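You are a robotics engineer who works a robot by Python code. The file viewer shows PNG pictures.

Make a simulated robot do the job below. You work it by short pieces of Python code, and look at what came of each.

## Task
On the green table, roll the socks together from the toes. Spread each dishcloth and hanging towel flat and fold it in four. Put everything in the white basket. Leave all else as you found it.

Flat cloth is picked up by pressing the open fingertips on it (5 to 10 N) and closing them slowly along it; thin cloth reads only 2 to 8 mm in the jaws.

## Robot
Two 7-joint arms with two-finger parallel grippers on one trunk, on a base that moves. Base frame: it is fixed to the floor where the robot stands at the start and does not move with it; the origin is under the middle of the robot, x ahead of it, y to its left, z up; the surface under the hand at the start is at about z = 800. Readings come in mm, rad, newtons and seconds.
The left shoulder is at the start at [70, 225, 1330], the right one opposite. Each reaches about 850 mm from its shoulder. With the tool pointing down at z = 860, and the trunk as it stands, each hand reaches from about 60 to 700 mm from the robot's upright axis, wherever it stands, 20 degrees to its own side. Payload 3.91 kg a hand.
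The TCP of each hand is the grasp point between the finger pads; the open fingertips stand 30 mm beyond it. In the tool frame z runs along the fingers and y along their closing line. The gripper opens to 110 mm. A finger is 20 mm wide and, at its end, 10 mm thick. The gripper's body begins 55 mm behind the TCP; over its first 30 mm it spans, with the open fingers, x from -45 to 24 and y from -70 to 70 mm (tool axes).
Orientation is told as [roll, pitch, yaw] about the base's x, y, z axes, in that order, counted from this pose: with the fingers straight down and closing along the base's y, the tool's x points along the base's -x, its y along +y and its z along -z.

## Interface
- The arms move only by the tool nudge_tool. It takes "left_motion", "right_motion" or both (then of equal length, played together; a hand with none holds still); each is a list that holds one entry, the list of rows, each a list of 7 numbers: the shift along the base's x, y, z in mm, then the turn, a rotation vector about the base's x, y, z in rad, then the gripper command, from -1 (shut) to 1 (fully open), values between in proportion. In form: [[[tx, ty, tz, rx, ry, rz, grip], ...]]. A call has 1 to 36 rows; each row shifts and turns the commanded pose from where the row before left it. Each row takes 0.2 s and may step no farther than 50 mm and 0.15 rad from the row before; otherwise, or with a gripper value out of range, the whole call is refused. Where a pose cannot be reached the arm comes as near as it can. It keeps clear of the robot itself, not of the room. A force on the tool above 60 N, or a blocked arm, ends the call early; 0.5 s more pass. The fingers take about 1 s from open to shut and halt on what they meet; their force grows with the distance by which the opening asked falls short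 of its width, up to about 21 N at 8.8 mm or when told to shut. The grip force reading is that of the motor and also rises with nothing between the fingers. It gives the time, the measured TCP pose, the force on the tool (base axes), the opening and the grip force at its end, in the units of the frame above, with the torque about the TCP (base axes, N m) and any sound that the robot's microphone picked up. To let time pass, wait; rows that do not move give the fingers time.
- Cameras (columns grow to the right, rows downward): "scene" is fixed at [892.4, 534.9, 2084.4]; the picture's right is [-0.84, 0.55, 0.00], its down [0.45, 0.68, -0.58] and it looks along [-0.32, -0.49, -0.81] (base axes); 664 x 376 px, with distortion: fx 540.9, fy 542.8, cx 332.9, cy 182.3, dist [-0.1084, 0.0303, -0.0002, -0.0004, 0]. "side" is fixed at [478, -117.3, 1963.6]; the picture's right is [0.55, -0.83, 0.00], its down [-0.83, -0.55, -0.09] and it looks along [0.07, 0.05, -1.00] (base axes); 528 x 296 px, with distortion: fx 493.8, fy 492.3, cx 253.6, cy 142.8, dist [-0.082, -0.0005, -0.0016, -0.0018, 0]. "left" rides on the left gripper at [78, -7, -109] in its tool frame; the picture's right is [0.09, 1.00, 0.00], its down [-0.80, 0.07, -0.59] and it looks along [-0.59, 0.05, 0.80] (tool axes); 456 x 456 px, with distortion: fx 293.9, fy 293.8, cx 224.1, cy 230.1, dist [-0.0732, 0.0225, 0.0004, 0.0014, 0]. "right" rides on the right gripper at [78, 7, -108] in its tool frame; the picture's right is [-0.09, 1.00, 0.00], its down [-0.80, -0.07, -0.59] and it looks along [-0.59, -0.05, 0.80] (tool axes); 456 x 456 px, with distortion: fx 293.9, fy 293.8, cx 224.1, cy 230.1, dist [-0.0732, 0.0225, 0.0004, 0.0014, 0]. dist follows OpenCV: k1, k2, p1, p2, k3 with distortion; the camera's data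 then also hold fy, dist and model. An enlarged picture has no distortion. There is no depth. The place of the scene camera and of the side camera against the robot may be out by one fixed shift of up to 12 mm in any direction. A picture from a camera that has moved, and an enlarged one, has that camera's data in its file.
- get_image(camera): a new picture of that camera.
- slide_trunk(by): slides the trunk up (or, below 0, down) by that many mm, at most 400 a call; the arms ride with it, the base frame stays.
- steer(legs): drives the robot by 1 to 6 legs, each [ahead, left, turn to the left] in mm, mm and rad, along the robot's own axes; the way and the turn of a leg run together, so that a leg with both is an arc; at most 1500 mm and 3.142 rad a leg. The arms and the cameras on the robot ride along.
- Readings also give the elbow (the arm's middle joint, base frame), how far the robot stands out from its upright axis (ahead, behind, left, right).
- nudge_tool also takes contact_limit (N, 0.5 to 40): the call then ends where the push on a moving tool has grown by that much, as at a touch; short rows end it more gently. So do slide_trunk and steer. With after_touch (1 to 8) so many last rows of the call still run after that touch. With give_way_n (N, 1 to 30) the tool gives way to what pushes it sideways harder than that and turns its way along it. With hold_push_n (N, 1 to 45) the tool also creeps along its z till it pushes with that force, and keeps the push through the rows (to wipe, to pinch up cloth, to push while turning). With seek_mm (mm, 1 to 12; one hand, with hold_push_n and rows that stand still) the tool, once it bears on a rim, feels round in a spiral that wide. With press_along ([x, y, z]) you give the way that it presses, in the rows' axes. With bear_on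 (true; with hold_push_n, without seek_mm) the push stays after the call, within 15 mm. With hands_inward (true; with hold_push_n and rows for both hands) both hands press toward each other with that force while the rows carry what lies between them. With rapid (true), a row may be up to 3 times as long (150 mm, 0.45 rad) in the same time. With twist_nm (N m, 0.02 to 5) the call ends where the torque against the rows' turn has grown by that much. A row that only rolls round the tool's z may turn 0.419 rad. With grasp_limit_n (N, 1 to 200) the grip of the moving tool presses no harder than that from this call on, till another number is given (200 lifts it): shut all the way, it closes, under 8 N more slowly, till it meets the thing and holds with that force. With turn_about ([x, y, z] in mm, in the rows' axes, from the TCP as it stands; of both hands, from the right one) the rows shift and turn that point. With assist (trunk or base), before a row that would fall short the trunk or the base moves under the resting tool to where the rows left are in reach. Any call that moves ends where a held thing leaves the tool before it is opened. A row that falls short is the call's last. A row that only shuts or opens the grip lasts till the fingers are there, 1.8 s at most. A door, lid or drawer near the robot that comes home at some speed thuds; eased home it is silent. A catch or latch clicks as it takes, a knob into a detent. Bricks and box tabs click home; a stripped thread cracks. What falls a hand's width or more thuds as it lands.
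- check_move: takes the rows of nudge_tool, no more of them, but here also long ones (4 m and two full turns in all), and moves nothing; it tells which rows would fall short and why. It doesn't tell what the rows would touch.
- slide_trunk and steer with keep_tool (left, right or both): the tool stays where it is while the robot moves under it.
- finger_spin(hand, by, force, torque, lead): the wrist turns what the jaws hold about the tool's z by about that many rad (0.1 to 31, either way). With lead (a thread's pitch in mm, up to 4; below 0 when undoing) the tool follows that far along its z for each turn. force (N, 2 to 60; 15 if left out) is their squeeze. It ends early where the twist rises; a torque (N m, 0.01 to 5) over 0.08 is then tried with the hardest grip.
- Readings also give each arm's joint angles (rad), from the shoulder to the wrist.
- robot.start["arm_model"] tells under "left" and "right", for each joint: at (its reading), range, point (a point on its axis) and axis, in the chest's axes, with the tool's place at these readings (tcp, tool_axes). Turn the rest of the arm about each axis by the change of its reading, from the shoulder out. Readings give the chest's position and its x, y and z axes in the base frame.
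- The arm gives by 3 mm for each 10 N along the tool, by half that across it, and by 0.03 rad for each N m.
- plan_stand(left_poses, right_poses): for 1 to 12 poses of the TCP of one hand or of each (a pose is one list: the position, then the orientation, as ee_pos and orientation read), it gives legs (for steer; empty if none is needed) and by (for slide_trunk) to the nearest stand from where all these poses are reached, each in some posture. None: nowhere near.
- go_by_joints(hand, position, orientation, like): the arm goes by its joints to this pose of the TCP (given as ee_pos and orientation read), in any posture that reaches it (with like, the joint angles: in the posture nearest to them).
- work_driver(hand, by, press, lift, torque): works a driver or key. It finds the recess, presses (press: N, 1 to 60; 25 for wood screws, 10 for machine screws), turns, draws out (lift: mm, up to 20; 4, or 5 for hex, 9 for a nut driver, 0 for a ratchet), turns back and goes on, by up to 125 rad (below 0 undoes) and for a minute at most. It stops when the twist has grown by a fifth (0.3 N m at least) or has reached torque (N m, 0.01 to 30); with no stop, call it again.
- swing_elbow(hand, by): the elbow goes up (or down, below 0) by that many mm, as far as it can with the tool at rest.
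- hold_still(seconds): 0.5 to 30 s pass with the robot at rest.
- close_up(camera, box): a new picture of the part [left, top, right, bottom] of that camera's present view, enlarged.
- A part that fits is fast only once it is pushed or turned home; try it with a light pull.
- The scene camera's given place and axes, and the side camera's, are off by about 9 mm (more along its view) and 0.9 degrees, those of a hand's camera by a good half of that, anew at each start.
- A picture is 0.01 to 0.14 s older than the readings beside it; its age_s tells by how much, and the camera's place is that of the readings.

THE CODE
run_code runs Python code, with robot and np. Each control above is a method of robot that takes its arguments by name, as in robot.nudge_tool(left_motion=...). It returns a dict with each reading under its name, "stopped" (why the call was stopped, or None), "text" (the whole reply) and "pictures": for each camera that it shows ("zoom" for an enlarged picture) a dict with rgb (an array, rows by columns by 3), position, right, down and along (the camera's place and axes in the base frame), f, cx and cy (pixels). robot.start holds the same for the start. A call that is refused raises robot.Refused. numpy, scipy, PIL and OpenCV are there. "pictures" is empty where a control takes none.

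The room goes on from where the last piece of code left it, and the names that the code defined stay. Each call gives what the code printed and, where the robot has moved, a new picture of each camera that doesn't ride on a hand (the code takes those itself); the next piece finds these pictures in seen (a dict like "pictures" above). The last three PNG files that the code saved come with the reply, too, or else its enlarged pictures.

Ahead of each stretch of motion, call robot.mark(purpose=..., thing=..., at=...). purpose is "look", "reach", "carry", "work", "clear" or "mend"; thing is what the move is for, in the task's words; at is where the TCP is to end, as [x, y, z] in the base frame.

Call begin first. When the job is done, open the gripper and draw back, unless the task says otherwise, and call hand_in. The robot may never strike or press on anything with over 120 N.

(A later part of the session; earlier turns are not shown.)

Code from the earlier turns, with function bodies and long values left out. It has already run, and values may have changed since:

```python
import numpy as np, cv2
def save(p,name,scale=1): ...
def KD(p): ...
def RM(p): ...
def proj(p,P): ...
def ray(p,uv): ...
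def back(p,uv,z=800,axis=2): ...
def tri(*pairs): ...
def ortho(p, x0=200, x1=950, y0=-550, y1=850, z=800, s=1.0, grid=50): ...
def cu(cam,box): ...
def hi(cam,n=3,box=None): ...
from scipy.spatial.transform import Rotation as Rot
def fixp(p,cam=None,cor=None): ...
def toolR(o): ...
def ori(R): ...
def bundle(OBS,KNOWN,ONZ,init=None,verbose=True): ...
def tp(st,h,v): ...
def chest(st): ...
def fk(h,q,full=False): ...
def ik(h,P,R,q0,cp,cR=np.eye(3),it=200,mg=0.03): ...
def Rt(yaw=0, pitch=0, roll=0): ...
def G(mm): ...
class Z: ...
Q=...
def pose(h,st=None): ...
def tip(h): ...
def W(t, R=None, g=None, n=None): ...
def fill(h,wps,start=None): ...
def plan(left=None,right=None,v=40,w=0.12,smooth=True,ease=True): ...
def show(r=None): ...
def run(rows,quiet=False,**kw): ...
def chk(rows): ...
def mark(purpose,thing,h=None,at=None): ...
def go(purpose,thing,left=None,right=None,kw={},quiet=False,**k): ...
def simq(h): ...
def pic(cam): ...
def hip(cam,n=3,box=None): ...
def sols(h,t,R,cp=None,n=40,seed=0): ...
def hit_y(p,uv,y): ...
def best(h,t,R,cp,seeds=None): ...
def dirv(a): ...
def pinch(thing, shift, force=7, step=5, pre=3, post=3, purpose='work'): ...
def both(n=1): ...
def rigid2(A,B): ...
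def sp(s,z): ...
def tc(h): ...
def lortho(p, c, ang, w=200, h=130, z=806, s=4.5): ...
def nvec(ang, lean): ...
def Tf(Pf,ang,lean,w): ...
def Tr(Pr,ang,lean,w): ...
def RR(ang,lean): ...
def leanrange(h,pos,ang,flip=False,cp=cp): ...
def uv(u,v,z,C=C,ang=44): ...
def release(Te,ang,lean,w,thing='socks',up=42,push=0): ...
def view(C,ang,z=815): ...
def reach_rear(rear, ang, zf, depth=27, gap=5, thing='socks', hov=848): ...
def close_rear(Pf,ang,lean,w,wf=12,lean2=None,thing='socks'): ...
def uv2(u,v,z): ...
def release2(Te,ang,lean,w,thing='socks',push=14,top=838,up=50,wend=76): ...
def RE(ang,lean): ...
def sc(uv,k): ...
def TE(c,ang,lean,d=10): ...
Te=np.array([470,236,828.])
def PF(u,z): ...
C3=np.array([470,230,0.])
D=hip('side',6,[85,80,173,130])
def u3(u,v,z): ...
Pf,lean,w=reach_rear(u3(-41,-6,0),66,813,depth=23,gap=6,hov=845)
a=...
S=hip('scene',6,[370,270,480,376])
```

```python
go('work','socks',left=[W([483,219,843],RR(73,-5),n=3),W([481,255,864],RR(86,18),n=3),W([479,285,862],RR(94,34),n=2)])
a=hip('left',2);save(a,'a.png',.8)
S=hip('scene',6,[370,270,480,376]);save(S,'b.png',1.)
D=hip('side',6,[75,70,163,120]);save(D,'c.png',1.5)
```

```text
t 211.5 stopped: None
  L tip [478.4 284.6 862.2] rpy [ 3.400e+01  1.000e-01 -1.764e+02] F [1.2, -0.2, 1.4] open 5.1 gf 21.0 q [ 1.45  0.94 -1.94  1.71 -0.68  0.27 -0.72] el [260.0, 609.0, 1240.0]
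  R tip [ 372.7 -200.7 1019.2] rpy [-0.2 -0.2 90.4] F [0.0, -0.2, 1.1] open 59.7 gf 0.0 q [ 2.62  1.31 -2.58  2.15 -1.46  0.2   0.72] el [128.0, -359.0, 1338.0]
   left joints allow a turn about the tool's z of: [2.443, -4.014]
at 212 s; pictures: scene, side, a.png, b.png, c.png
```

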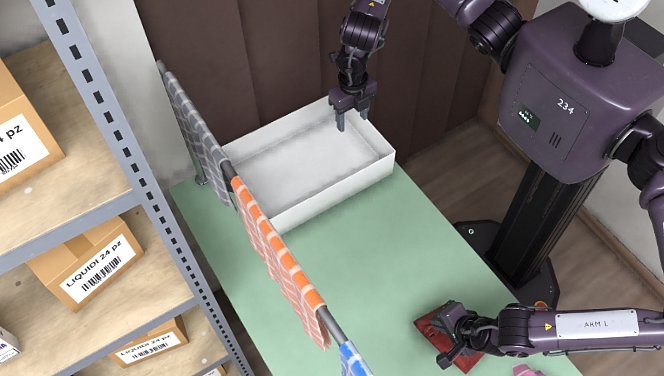

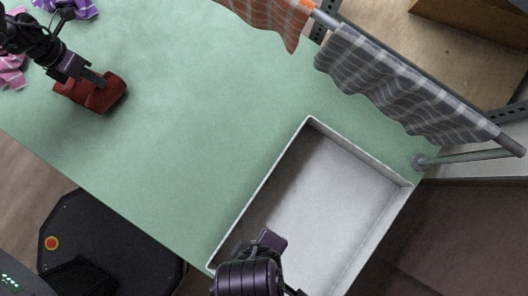

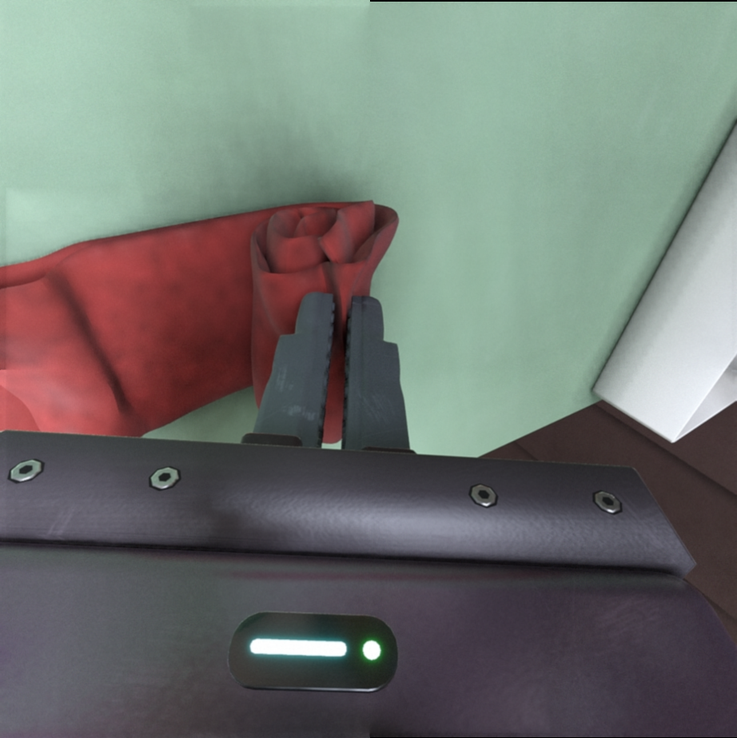

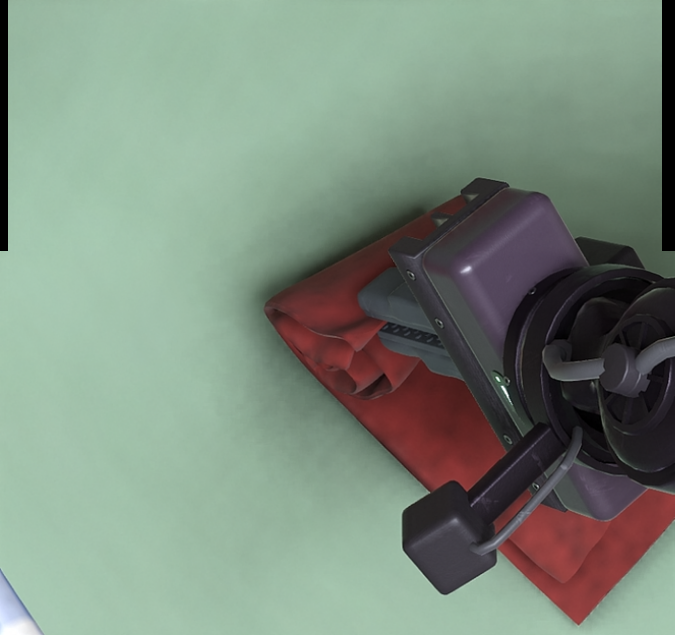

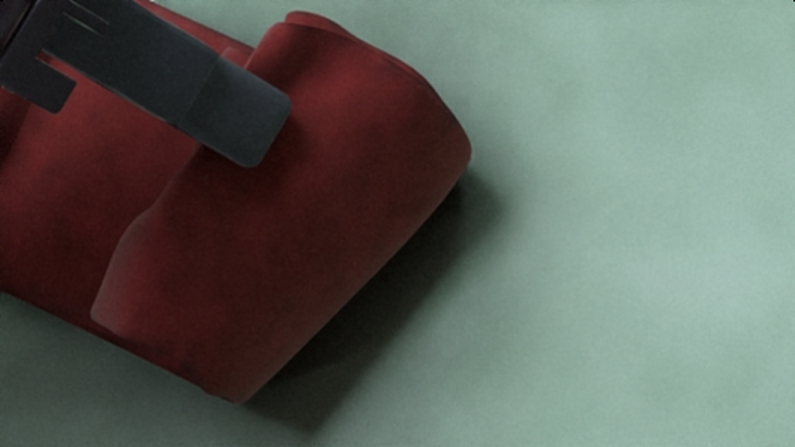

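```python
go('work','socks',left=[W([477,315,852],RR(99,44),n=3),W([475,336,826],RR(103,50),n=4)])
a=hip('left',2);save(a,'a.png',.8)
D=hip('side',6,[65,65,153,115]);save(D,'c.png',1.5)
```

```text
t 214.2 stopped: None
  L tip [475.3 336.4 825.9] rpy [  50.     0.  -166.8] F [0.1, -0.2, 1.4] open 4.9 gf 20.8 q [ 1.2   1.11 -1.91  1.6  -0.31  0.48 -0.79] el [207.0, 639.0, 1209.0]
  R tip [ 372.6 -200.4 1019.3] rpy [-0.2 -0.2 90.4] F [1.0, -0.2, 0.6] open 59.7 gf 0.1 q [ 2.62  1.31 -2.58  2.15 -1.46  0.2   0.72] el [128.0, -359.0, 1338.0]
   left joints allow a turn about the tool's z of: [2.443, -4.014]
at 214 s; pictures: scene, side, a.png, c.png
```

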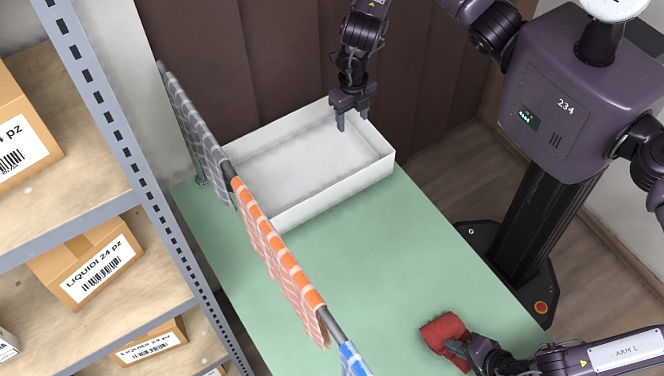

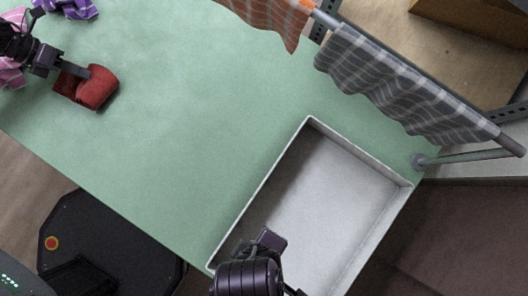

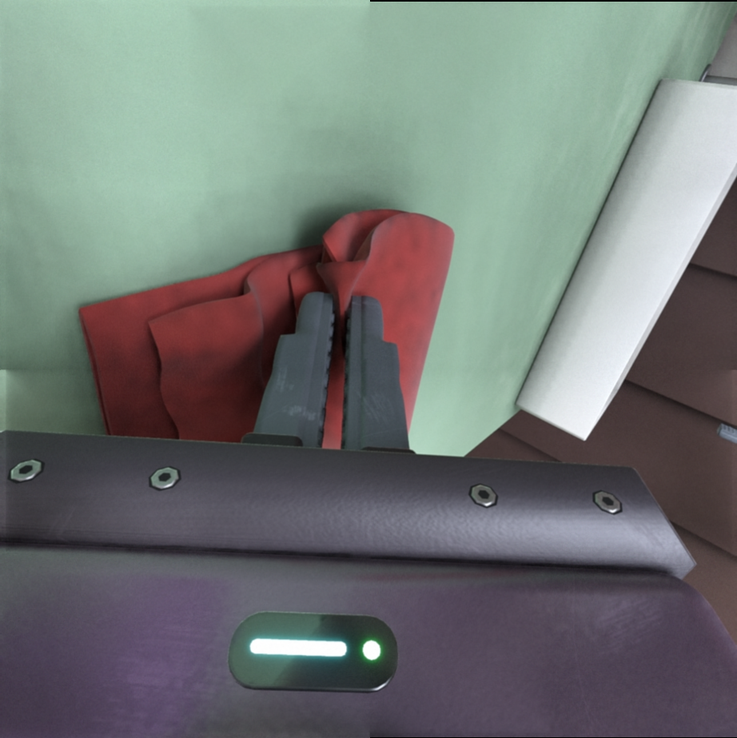

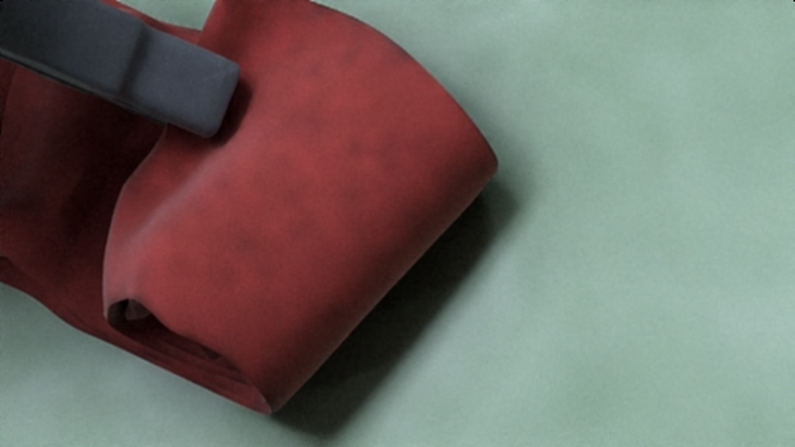

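```python
T=tip('left');ax=pose('left')[1][:,2]
go('clear','socks',left=[W(T+[0,0,3],None,15,n=3),W(T-26*ax+[0,0,0],None,17,n=3),W([468,335,885],RR(100,18),34,n=4),W([462,296,885],RR(99,-8),40,n=3)],ease=False)
C3=np.array([458,310,0.])
view(C3,100,z=818)
D=hip('side',6,[55,60,143,110]);save(D,'b.png',1.5)
```

```text
t 217.9 stopped: None
  L tip [462.9 295.1 885. ] rpy [  -8.     0.  -170.6] F [-0.2, -1.1, 2.2] open 40.0 gf 0.1 q [ 1.7   0.44 -2.04  1.68 -1.28  0.04 -0.19] el [348.0, 491.0, 1295.0]
  R tip [ 372.5 -202.  1018.2] rpy [-0.1 -0.3 90.4] F [1.1, 0.1, 0.0] open 59.7 gf 0.1 q [ 2.63  1.31 -2.57  2.15 -1.47  0.21  0.72] el [128.0, -359.0, 1336.0]
   left joints allow a turn about the tool's z of: [2.967, -3.142]
at 218 s; pictures: scene, side, a.png, c.png, b.png
```

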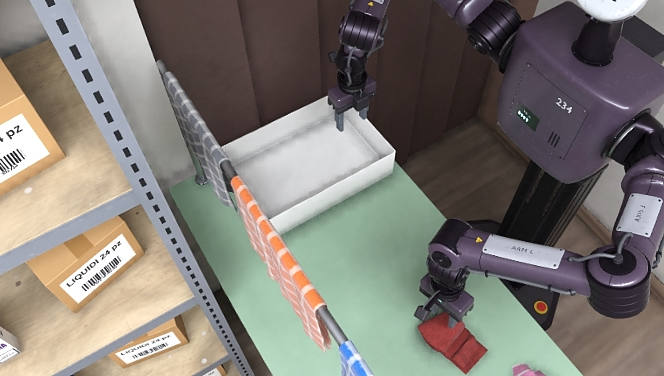

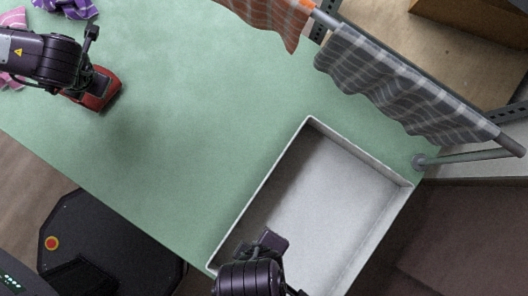

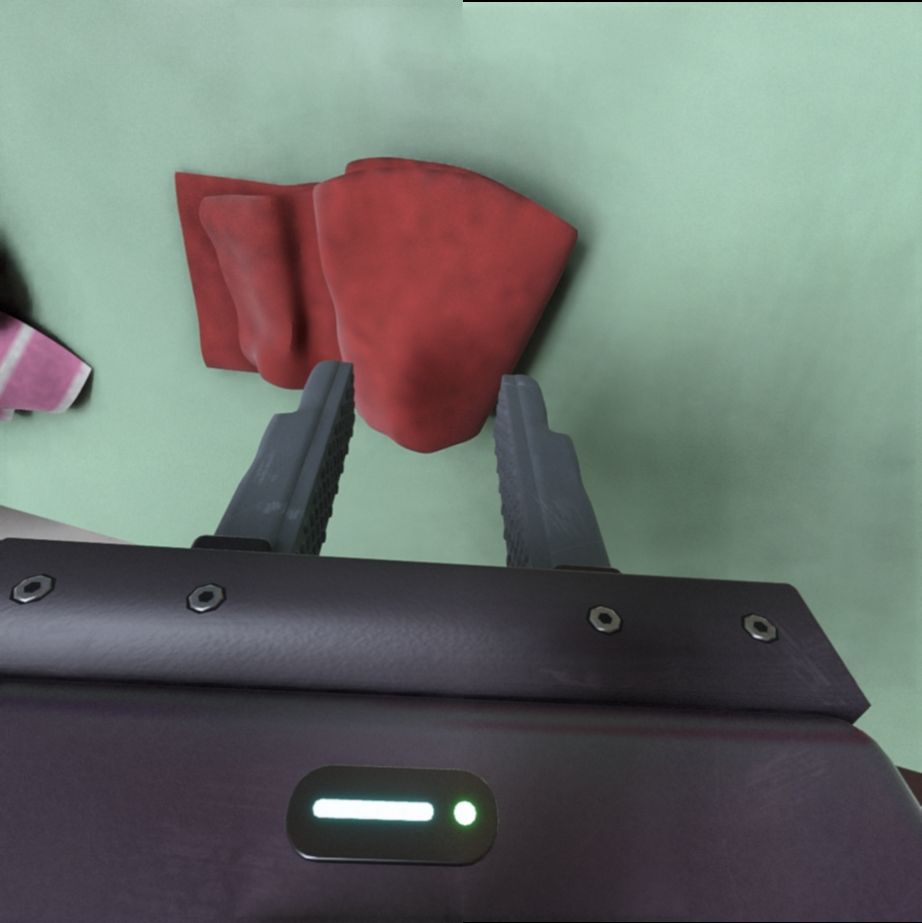

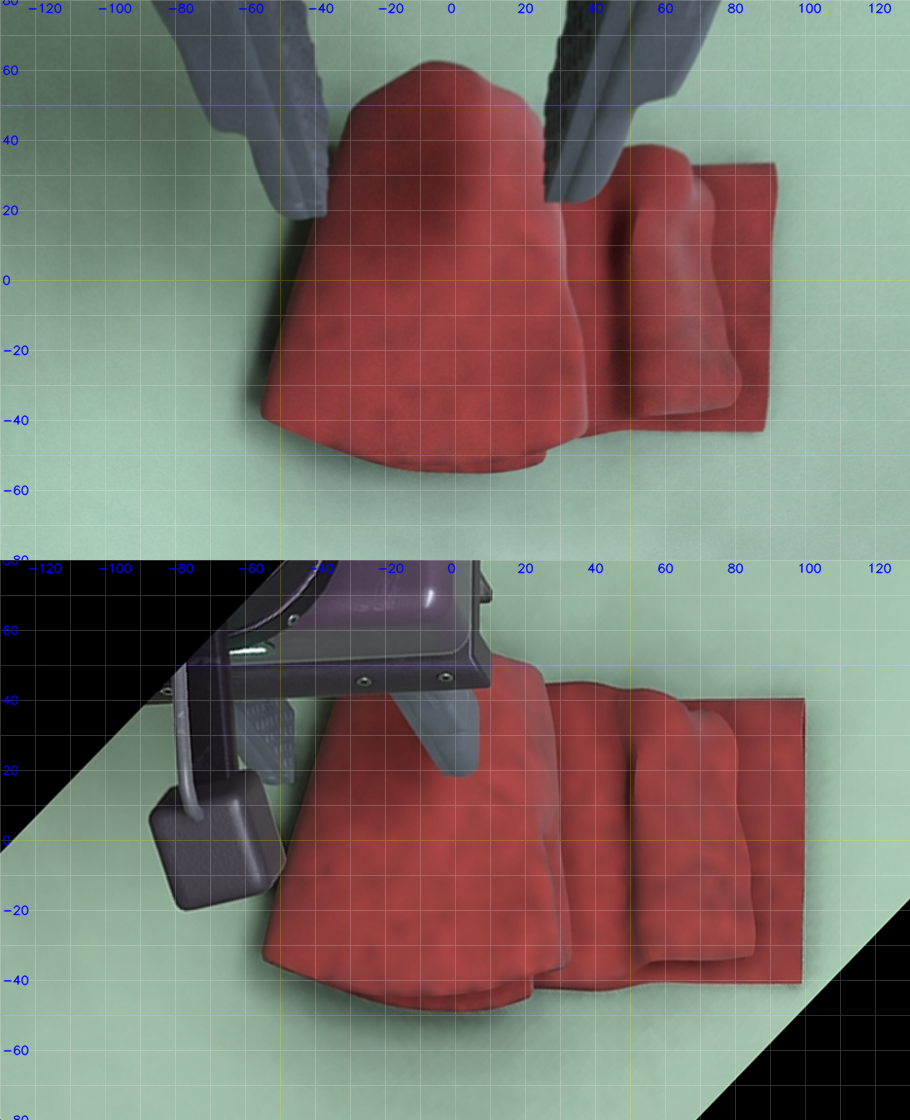

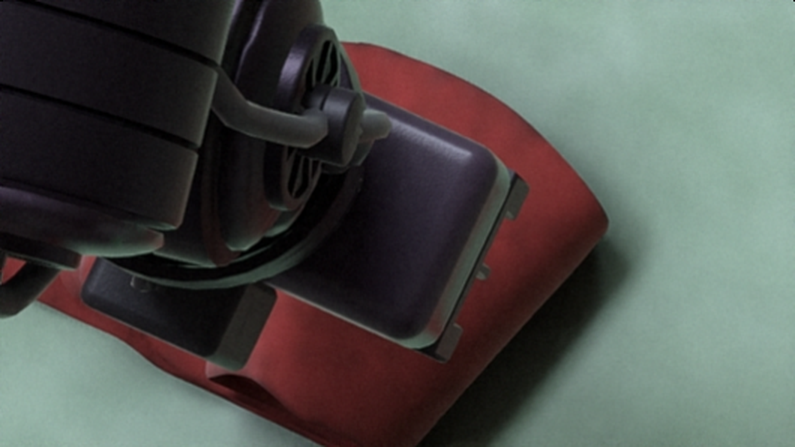

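```python
def u3(u,v,z): return uv(u,v,z,C3,100)
Pf,lean,w=reach_rear(u3(-48,-8,0),86,814,depth=23,gap=6,hov=856)
a=hip('left',3,[110,40,350,290]);save(a,'a.png',1.)
if Q.st['left_ft_force'][2]<9:
    close_rear(Pf,86,lean,w,wf=9,lean2=-22)
    a=hip('left',3,[110,40,350,290]);save(a,'b.png',1.)
S=hip('scene',6,[400,290,510,376]);save(S,'c.png',1.)
```

```text
t 220.0 stopped: None
  L tip [474.4 272.6 810.7] rpy [-18.2  -0.2 175.7] F [0.7, -1.7, 7.3] open 32.1 gf 0.1 q [ 1.56  0.12 -2.2   1.39 -1.25 -0.01 -0.35] el [370.0, 397.0, 1255.0]
  R tip [ 372.4 -201.6 1019. ] rpy [-0.2 -0.2 90.4] F [0.1, -0.2, 1.2] open 59.7 gf 0.1 q [ 2.62  1.31 -2.58  2.15 -1.46  0.2   0.72] el [128.0, -358.0, 1338.0]
   left joints allow a turn about the tool's z of: [2.793, -3.491]
lean -18.138082155597317 w 30.516389039334257
t 222.8 stopped: None
  L tip [476.1 282.2 811.7] rpy [-2.190e+01 -1.000e-01  1.762e+02] F [0.1, -2.6, 6.2] open 7.3 gf 9.2 q [ 1.56  0.08 -2.22  1.35 -1.3  -0.01 -0.34] el [370.0, 386.0, 1253.0]
  R tip [ 372.6 -201.4 1019.1] rpy [-0.2 -0.2 90.4] F [-0.3, 0.2, 0.6] open 59.7 gf 0.1 q [ 2.62  1.31 -2.58  2.15 -1.46  0.21  0.72] el [128.0, -358.0, 1338.0]
   left joints allow a turn about the tool's z of: [2.793, -3.316]
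at 223 s; pictures: scene, side, a.png, b.png, c.png
```

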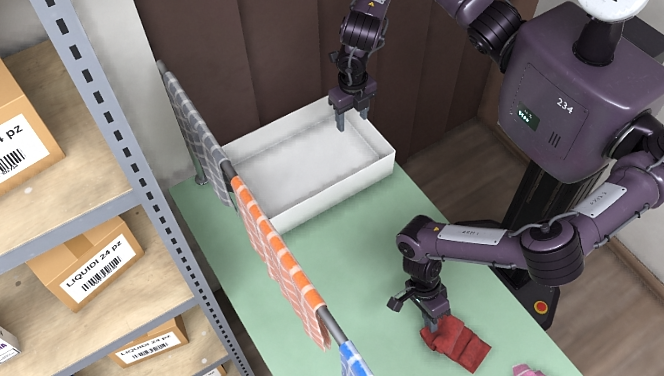

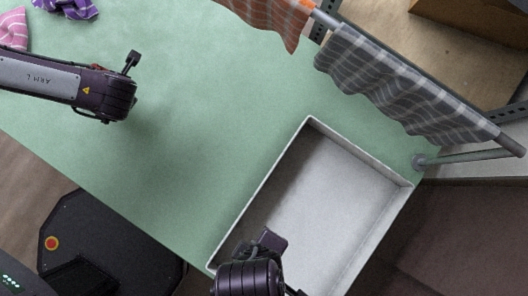

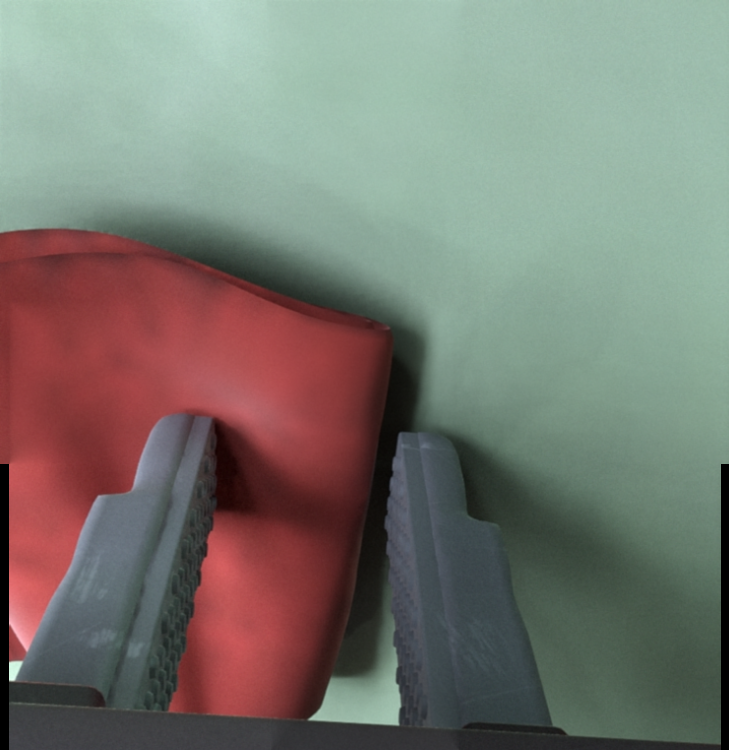

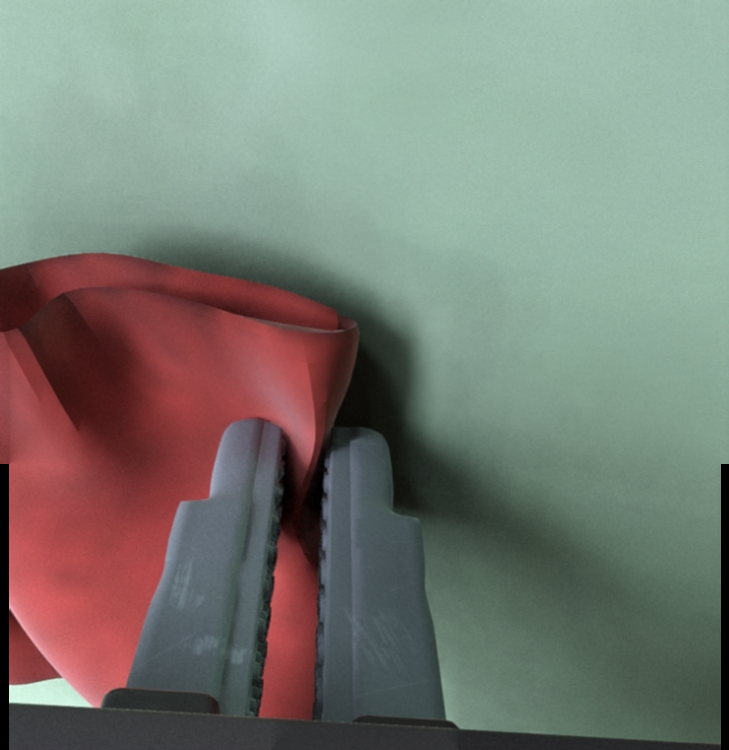

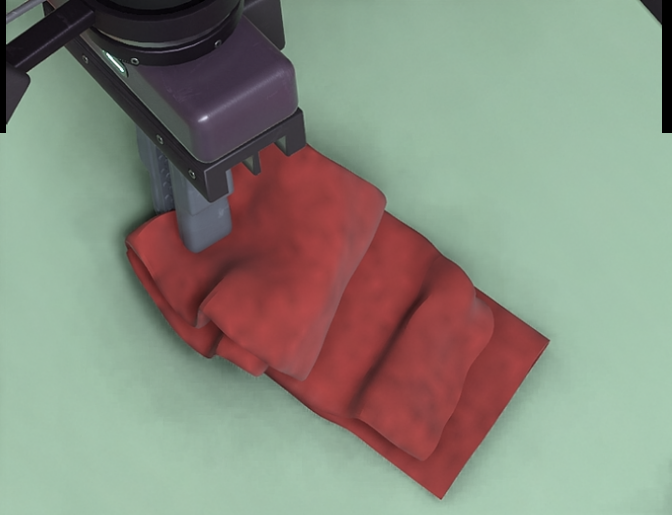

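```python
go('work','socks',left=[W([478,268,819],RR(87,-20),n=2),W([492,160,820],RR(88,-15),n=6)])
a=hip('left',2);save(a,'a.png',.8)
S=hip('scene',6,[355,255,470,340]);save(S,'b.png',1.)
C3=np.array([480,190,0.])
save(lortho(S,C3,90,w=260,h=160,z=812,s=3.5),'c.png')
```

```text
t 226.2 stopped: None
  L tip [491.7 161.9 819.2] rpy [-15.    0.2 178. ] F [0.6, -0.9, 2.6] open 6.2 gf 7.1 q [ 1.5  -0.17 -2.12  1.04 -1.31  0.1  -0.36] el [361.0, 311.0, 1238.0]
  R tip [ 372.7 -201.4 1019. ] rpy [-0.2 -0.2 90.4] F [-2.0, -0.7, 1.1] open 59.7 gf 0.0 q [ 2.62  1.31 -2.57  2.15 -1.47  0.21  0.72] el [128.0, -358.0, 1338.0]
   left joints allow a turn about the tool's z of: [2.967, -3.491]
at 226 s; pictures: scene, side, a.png, b.png, c.png
```

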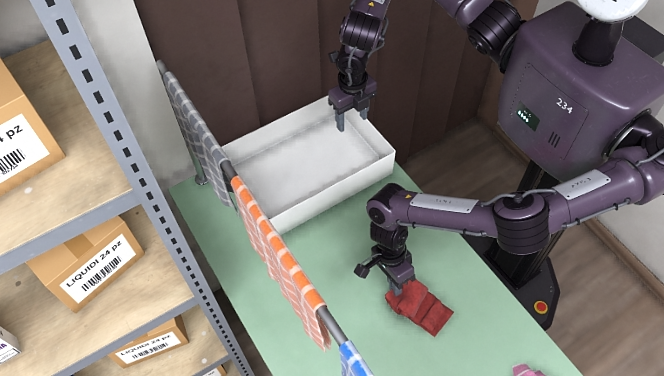

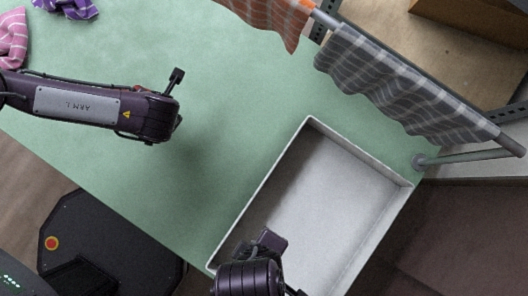

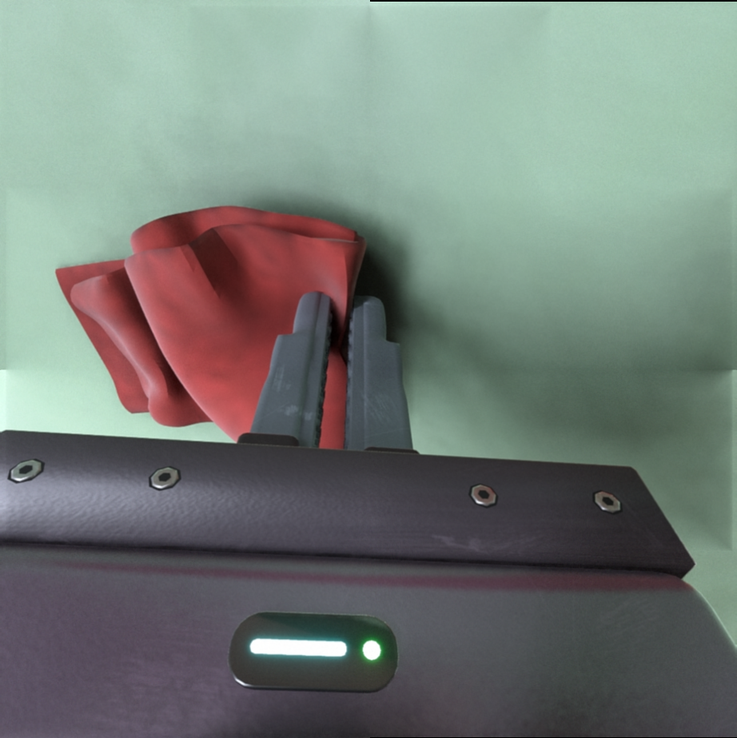

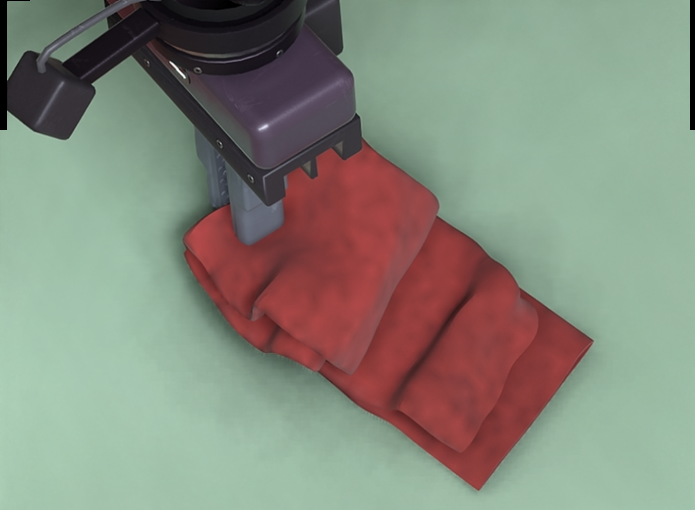

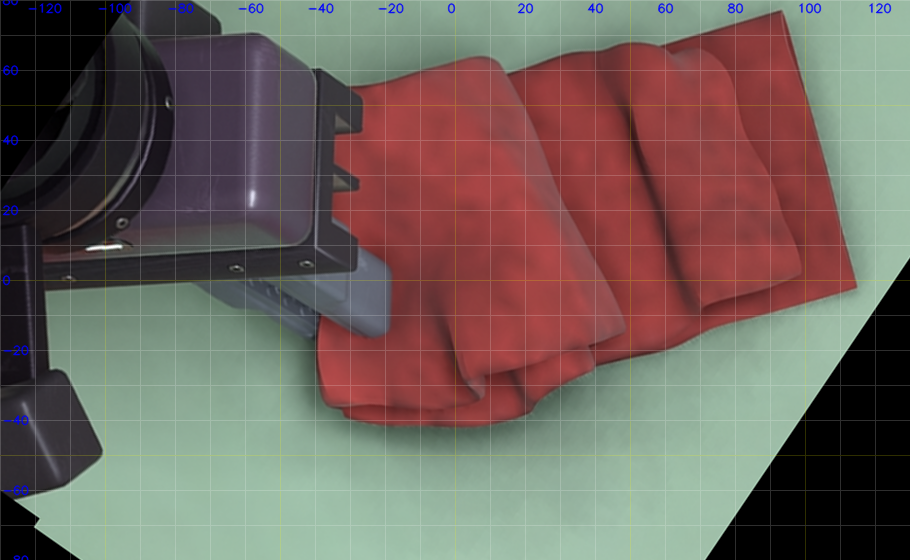

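```python
B0=tip('left');d=dirv(105)
def pp(s,z): p=B0+s*d;p[2]=z;return p
go('work','socks',left=[W(pp(14,846),RR(93,-2),n=3),W(pp(50,868),RR(102,18),n=3),W(pp(84,866),RR(108,34),n=3)])
a=hip('left',2);save(a,'a.png',.8)
S=hip('scene',6,[365,265,480,350]);save(S,'b.png',1.)
D=hip('side',6,[75,80,163,130]);save(D,'c.png',1.5)
```

```text
t 228.8 stopped: None
  L tip [470.2 243.9 866.3] rpy [  34.3    0.2 -162. ] F [0.0, -1.7, 0.7] open 4.6 gf 21.3 q [ 1.41  0.94 -1.92  1.87 -0.58  0.   -0.42] el [259.0, 609.0, 1232.0]
  R tip [ 372.9 -201.  1019.1] rpy [-0.2 -0.2 90.4] F [0.1, -2.1, 0.8] open 59.7 gf 0.1 q [ 2.62  1.31 -2.58  2.15 -1.46  0.2   0.72] el [128.0, -359.0, 1338.0]
   left joints allow a turn about the tool's z of: [2.793, -3.665]
at 230 s; pictures: scene, side, a.png, b.png, c.png
```

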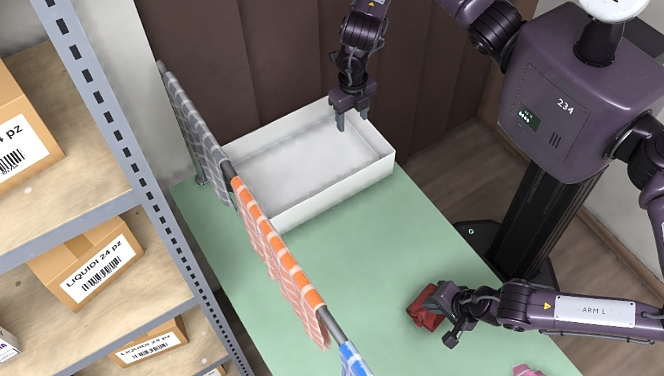

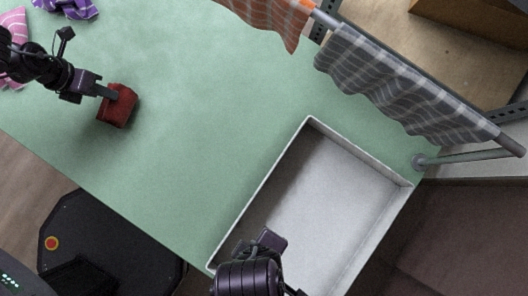

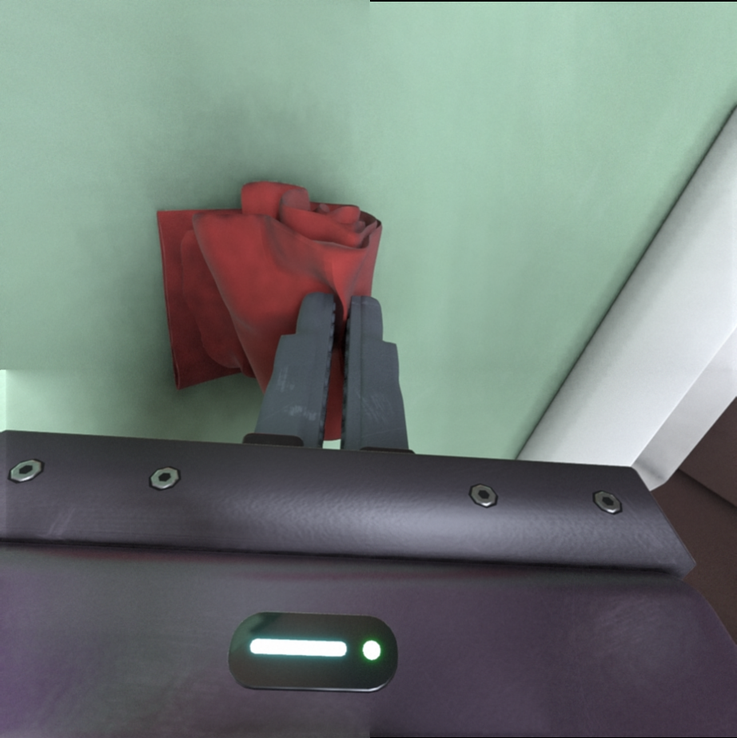

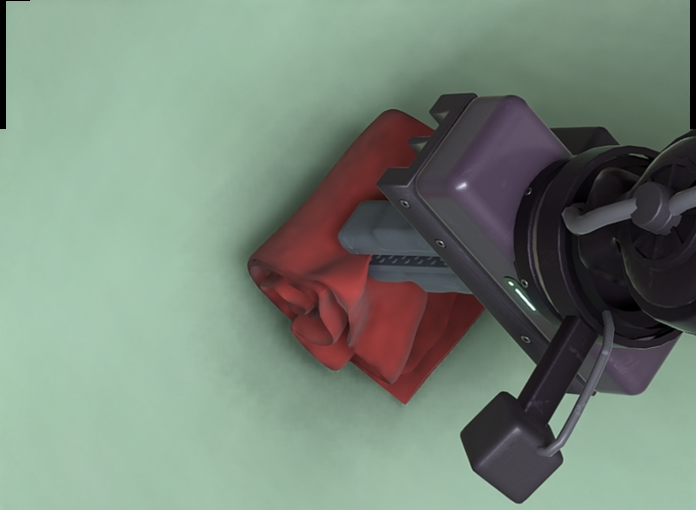

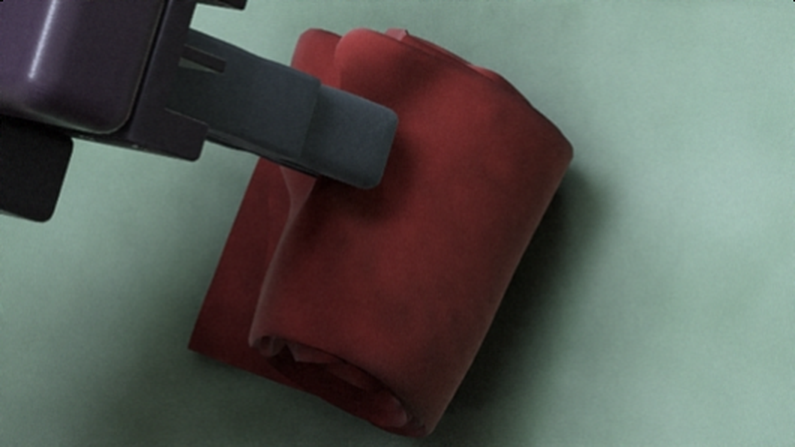

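```python
go('work','socks',left=[W(pp(116,858),RR(110,44),n=3),W(pp(138,834),RR(112,52),n=4)])
a=hip('left',2);save(a,'a.png',.8)
S=hip('scene',6,[365,275,480,360]);save(S,'b.png',1.)
D=hip('side',6,[65,75,153,125]);save(D,'c.png',1.5)
```

```text
t 232.0 stopped: None
  L tip [455.  293.9 833.2] rpy [ 5.140e+01 -1.000e-01 -1.583e+02] F [1.9, -1.6, 1.7] open 4.3 gf 21.1 q [ 1.2   1.14 -1.99  1.8  -0.13  0.24 -0.64] el [198.0, 644.0, 1211.0]
  R tip [ 372.7 -200.5 1019.3] rpy [-0.2 -0.2 90.4] F [0.3, -0.6, -0.1] open 59.7 gf 0.1 q [ 2.62  1.31 -2.58  2.15 -1.46  0.2   0.72] el [128.0, -359.0, 1338.0]
   left joints allow a turn about the tool's z of: [2.443, -3.84]
at 232 s; pictures: scene, side, a.png, b.png, c.png
```

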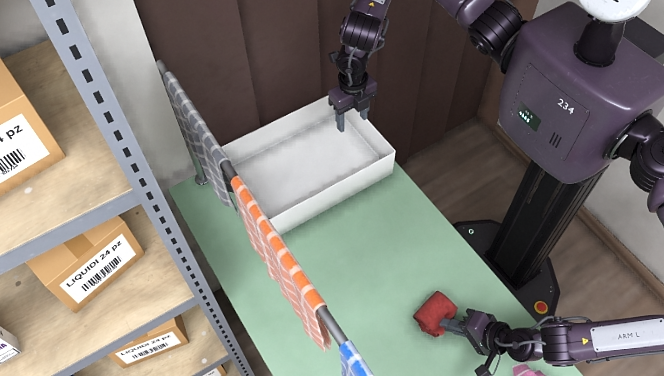

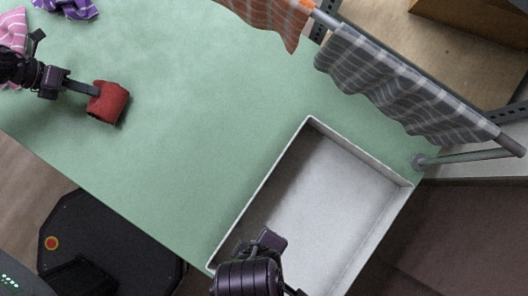

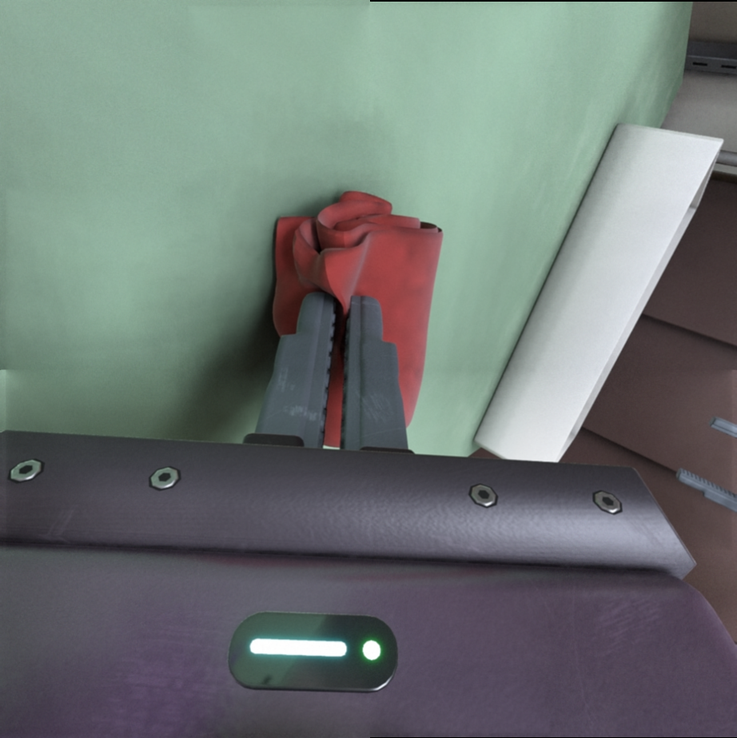

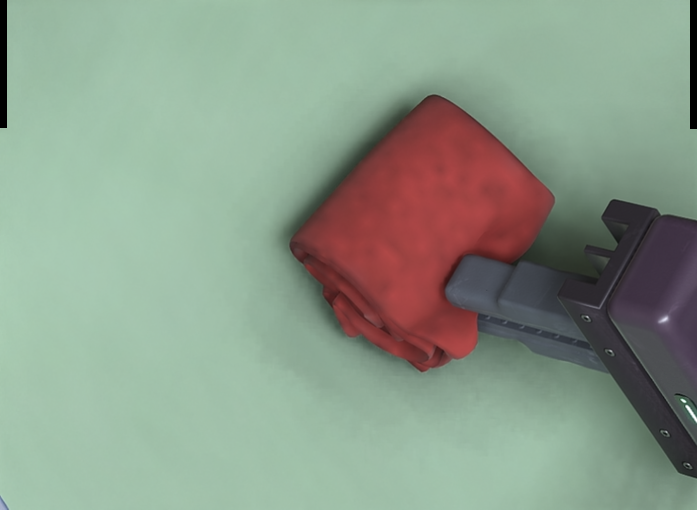

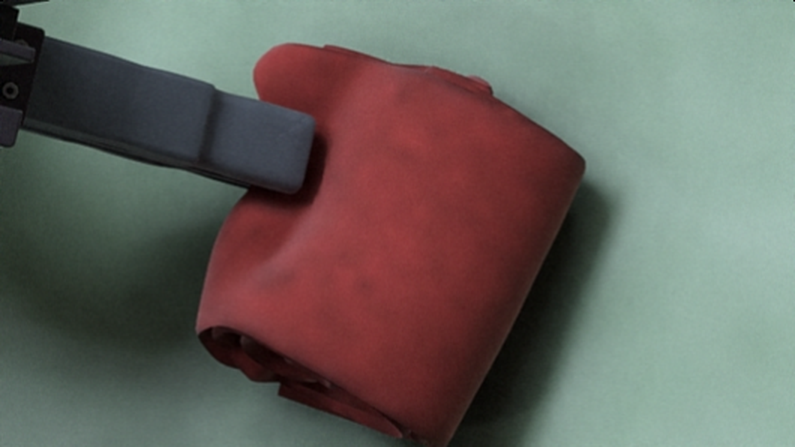

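```python
T=tip('left');ax=pose('left')[1][:,2]
go('clear','socks',left=[W(T+[0,0,3],None,15,n=3),W(T-26*ax,None,17,n=3),W([440,335,885],RR(108,30),34,n=3)],ease=False)
a=hip('left',2);save(a,'a.png',.8)
S=hip('scene',6,[365,275,480,360]);save(S,'b.png',1.)
D=hip('side',6,[65,78,153,128])
C3=np.array([450,260,0.])
save(np.vstack([lortho(D,C3,112,w=200,h=140,z=820,s=4),lortho(S,C3,112,w=200,h=140,z=820,s=4)]),'c.png')
```

```text
t 235.1 stopped: None
  L tip [439.7 334.6 884.9] rpy [  30.1    0.  -161.9] F [0.1, -1.4, 0.0] open 33.5 gf 0.0 q [ 1.49  1.21 -1.92  1.98 -0.72  0.07 -0.54] el [194.0, 652.0, 1253.0]
  R tip [ 372.8 -200.9 1019.1] rpy [-0.1 -0.2 90.4] F [0.3, -0.5, -0.2] open 59.7 gf 0.1 q [ 2.62  1.31 -2.58  2.15 -1.46  0.2   0.72] el [128.0, -359.0, 1338.0]
   left joints allow a turn about the tool's z of: [2.618, -3.491]
at 235 s; pictures: scene, side, a.png, b.png, c.png
```

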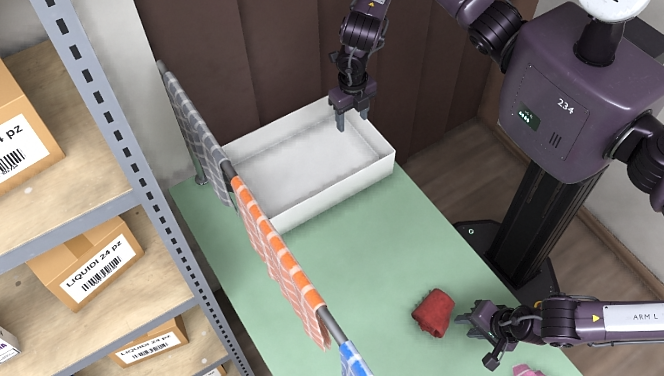

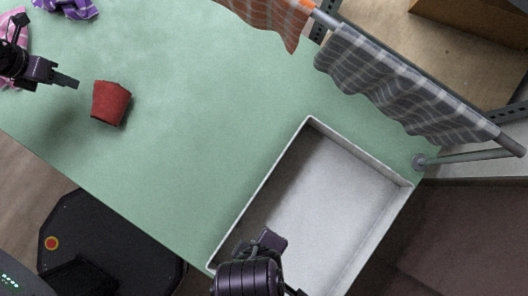

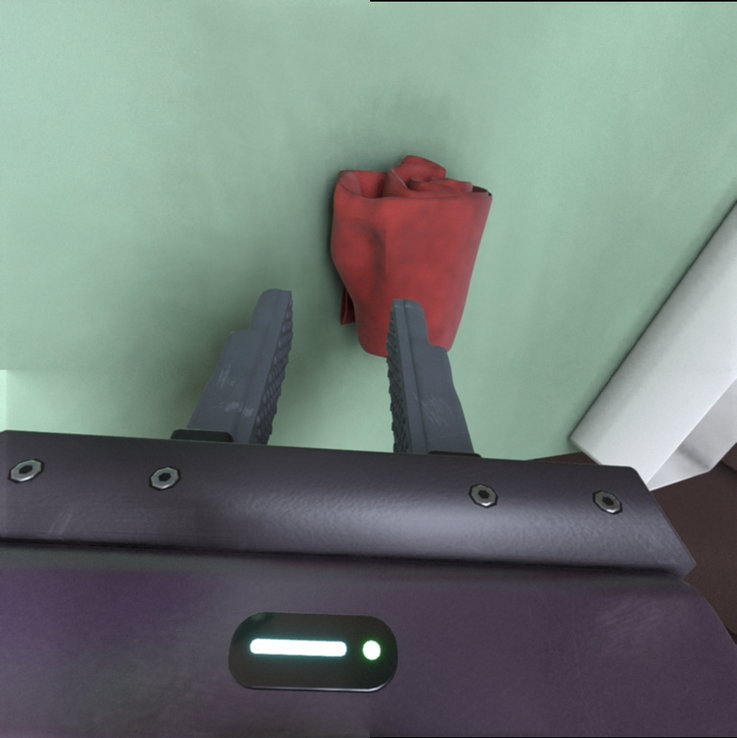

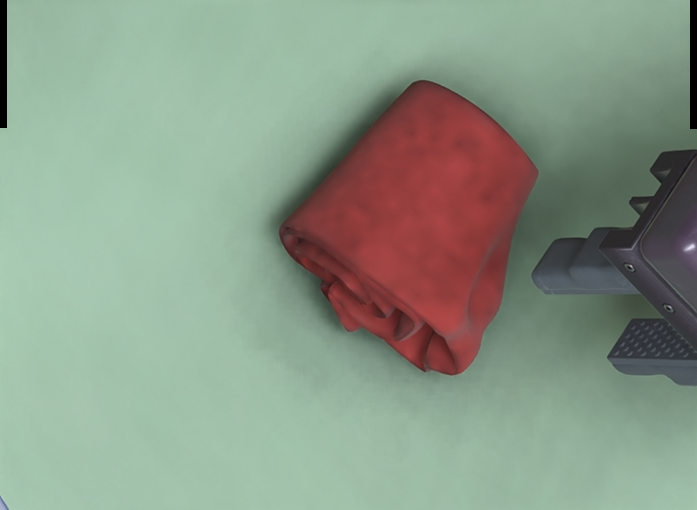

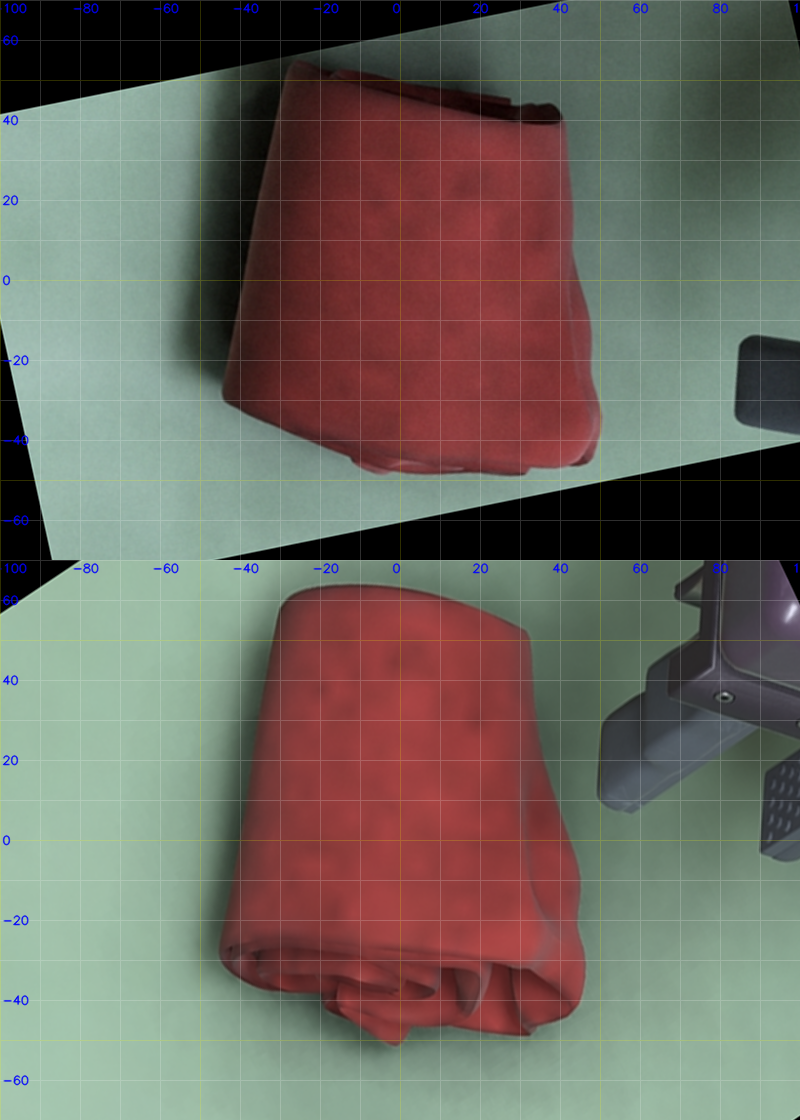

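```python
def RT(h,phi,beta=45):
    s=1 if h=='left' else -1;b=np.radians(beta)
    z=np.array([np.cos(b),-s*np.sin(b),0]);x=np.array([0,0,1.]);y=np.cross(z,x)
    return Rot.from_euler('y',phi,degrees=True).as_matrix()@np.c_[x,y,z]
def u3(u,v,z): return uv(u,v,z,C3,112)
T0=u3(3,2,803)
rows=plan(left=[W([470,420,950],RT('left',60),60),W([560,430,1030],RT('left',10),60),W([580,400,1030],RT('left',0),60)],
          right=[W([400,-50,990],RR(40,-10),80),W([440,200,910],RR(100,-8),104),W(T0+[0,-3,58],RR(110,-2),104)])
chk(rows);simq('left');simq('right')
```

```text
18 rows: every row is in reach
left q [ 1.25  1.29 -2.03  1.68  0.68  0.44 -1.74] err 0.0 elbow [ 162.  662. 1231.] wrist [ 424.  556. 1030.]
right q [ 1.8  -0.3  -2.32  1.31 -0.77  0.42 -0.22] err 0.0 elbow [ 347.   30. 1322.] wrist [ 450.  252. 1081.]
at 235 s; pictures: scene, side
```

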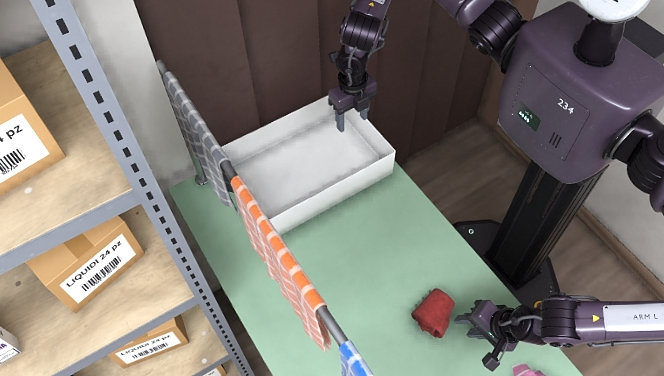

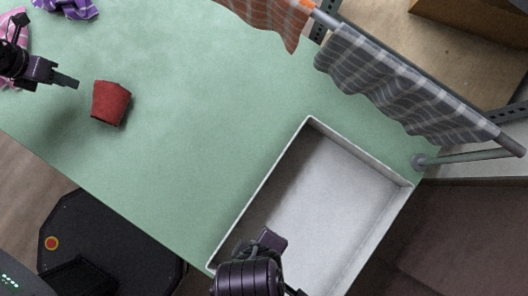

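```python
mark('reach','socks','right');run(rows)
a=hip('right',2);save(a,'a.png',.8)
rows=plan(right=[W(T0,RR(110,-2),104,n=5),W(None,n=1)]);chk(rows);mark('reach','socks');run(rows)
a=hip('right',2);save(a,'b.png',.8)
HL3=hip('left',2);save(HL3,'c.png')
```

```text
t 239.7 stopped: None
  L tip [ 580.4  401.5 1029.7] rpy [158.8  89.8 -66.5] F [0.5, -0.2, 0.8] open 60.5 gf 0.1 q [ 1.28  1.3  -2.07  1.69  0.69  0.44 -1.75] el [161.0, 662.0, 1235.0]
  R tip [444.7 260.  862.3] rpy [  -2.2    0.3 -160.2] F [2.6, -1.2, 0.0] open 103.4 gf 0.1 q [ 1.71 -0.21 -2.16  1.32 -0.95  0.29 -0.34] el [359.0, 8.0, 1301.0]
   left joints allow a turn about the tool's z of: [1.396, -4.887] | right joints allow a turn about the tool's z of: [3.665, -1.222]
7 rows: every row is in reach
t 241.2 stopped: None
  L tip [ 580.5  401.1 1030.1] rpy [152.4  89.9 -72.9] F [0.9, -0.6, 1.5] open 60.5 gf 0.0 q [ 1.29  1.3  -2.07  1.69  0.69  0.44 -1.75] el [161.0, 663.0, 1234.0]
  R tip [447.6 261.6 803. ] rpy [-2.000e+00 -1.000e-01 -1.602e+02] F [0.5, 0.4, 1.6] open 103.4 gf 0.1 q [ 1.48 -0.22 -2.11  1.12 -1.03  0.15 -0.51] el [356.0, 12.0, 1234.0]
   right joints allow a turn about the tool's z of: [4.014, -1.396]
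at 241 s; pictures: scene, side, a.png, b.png, c.png
```

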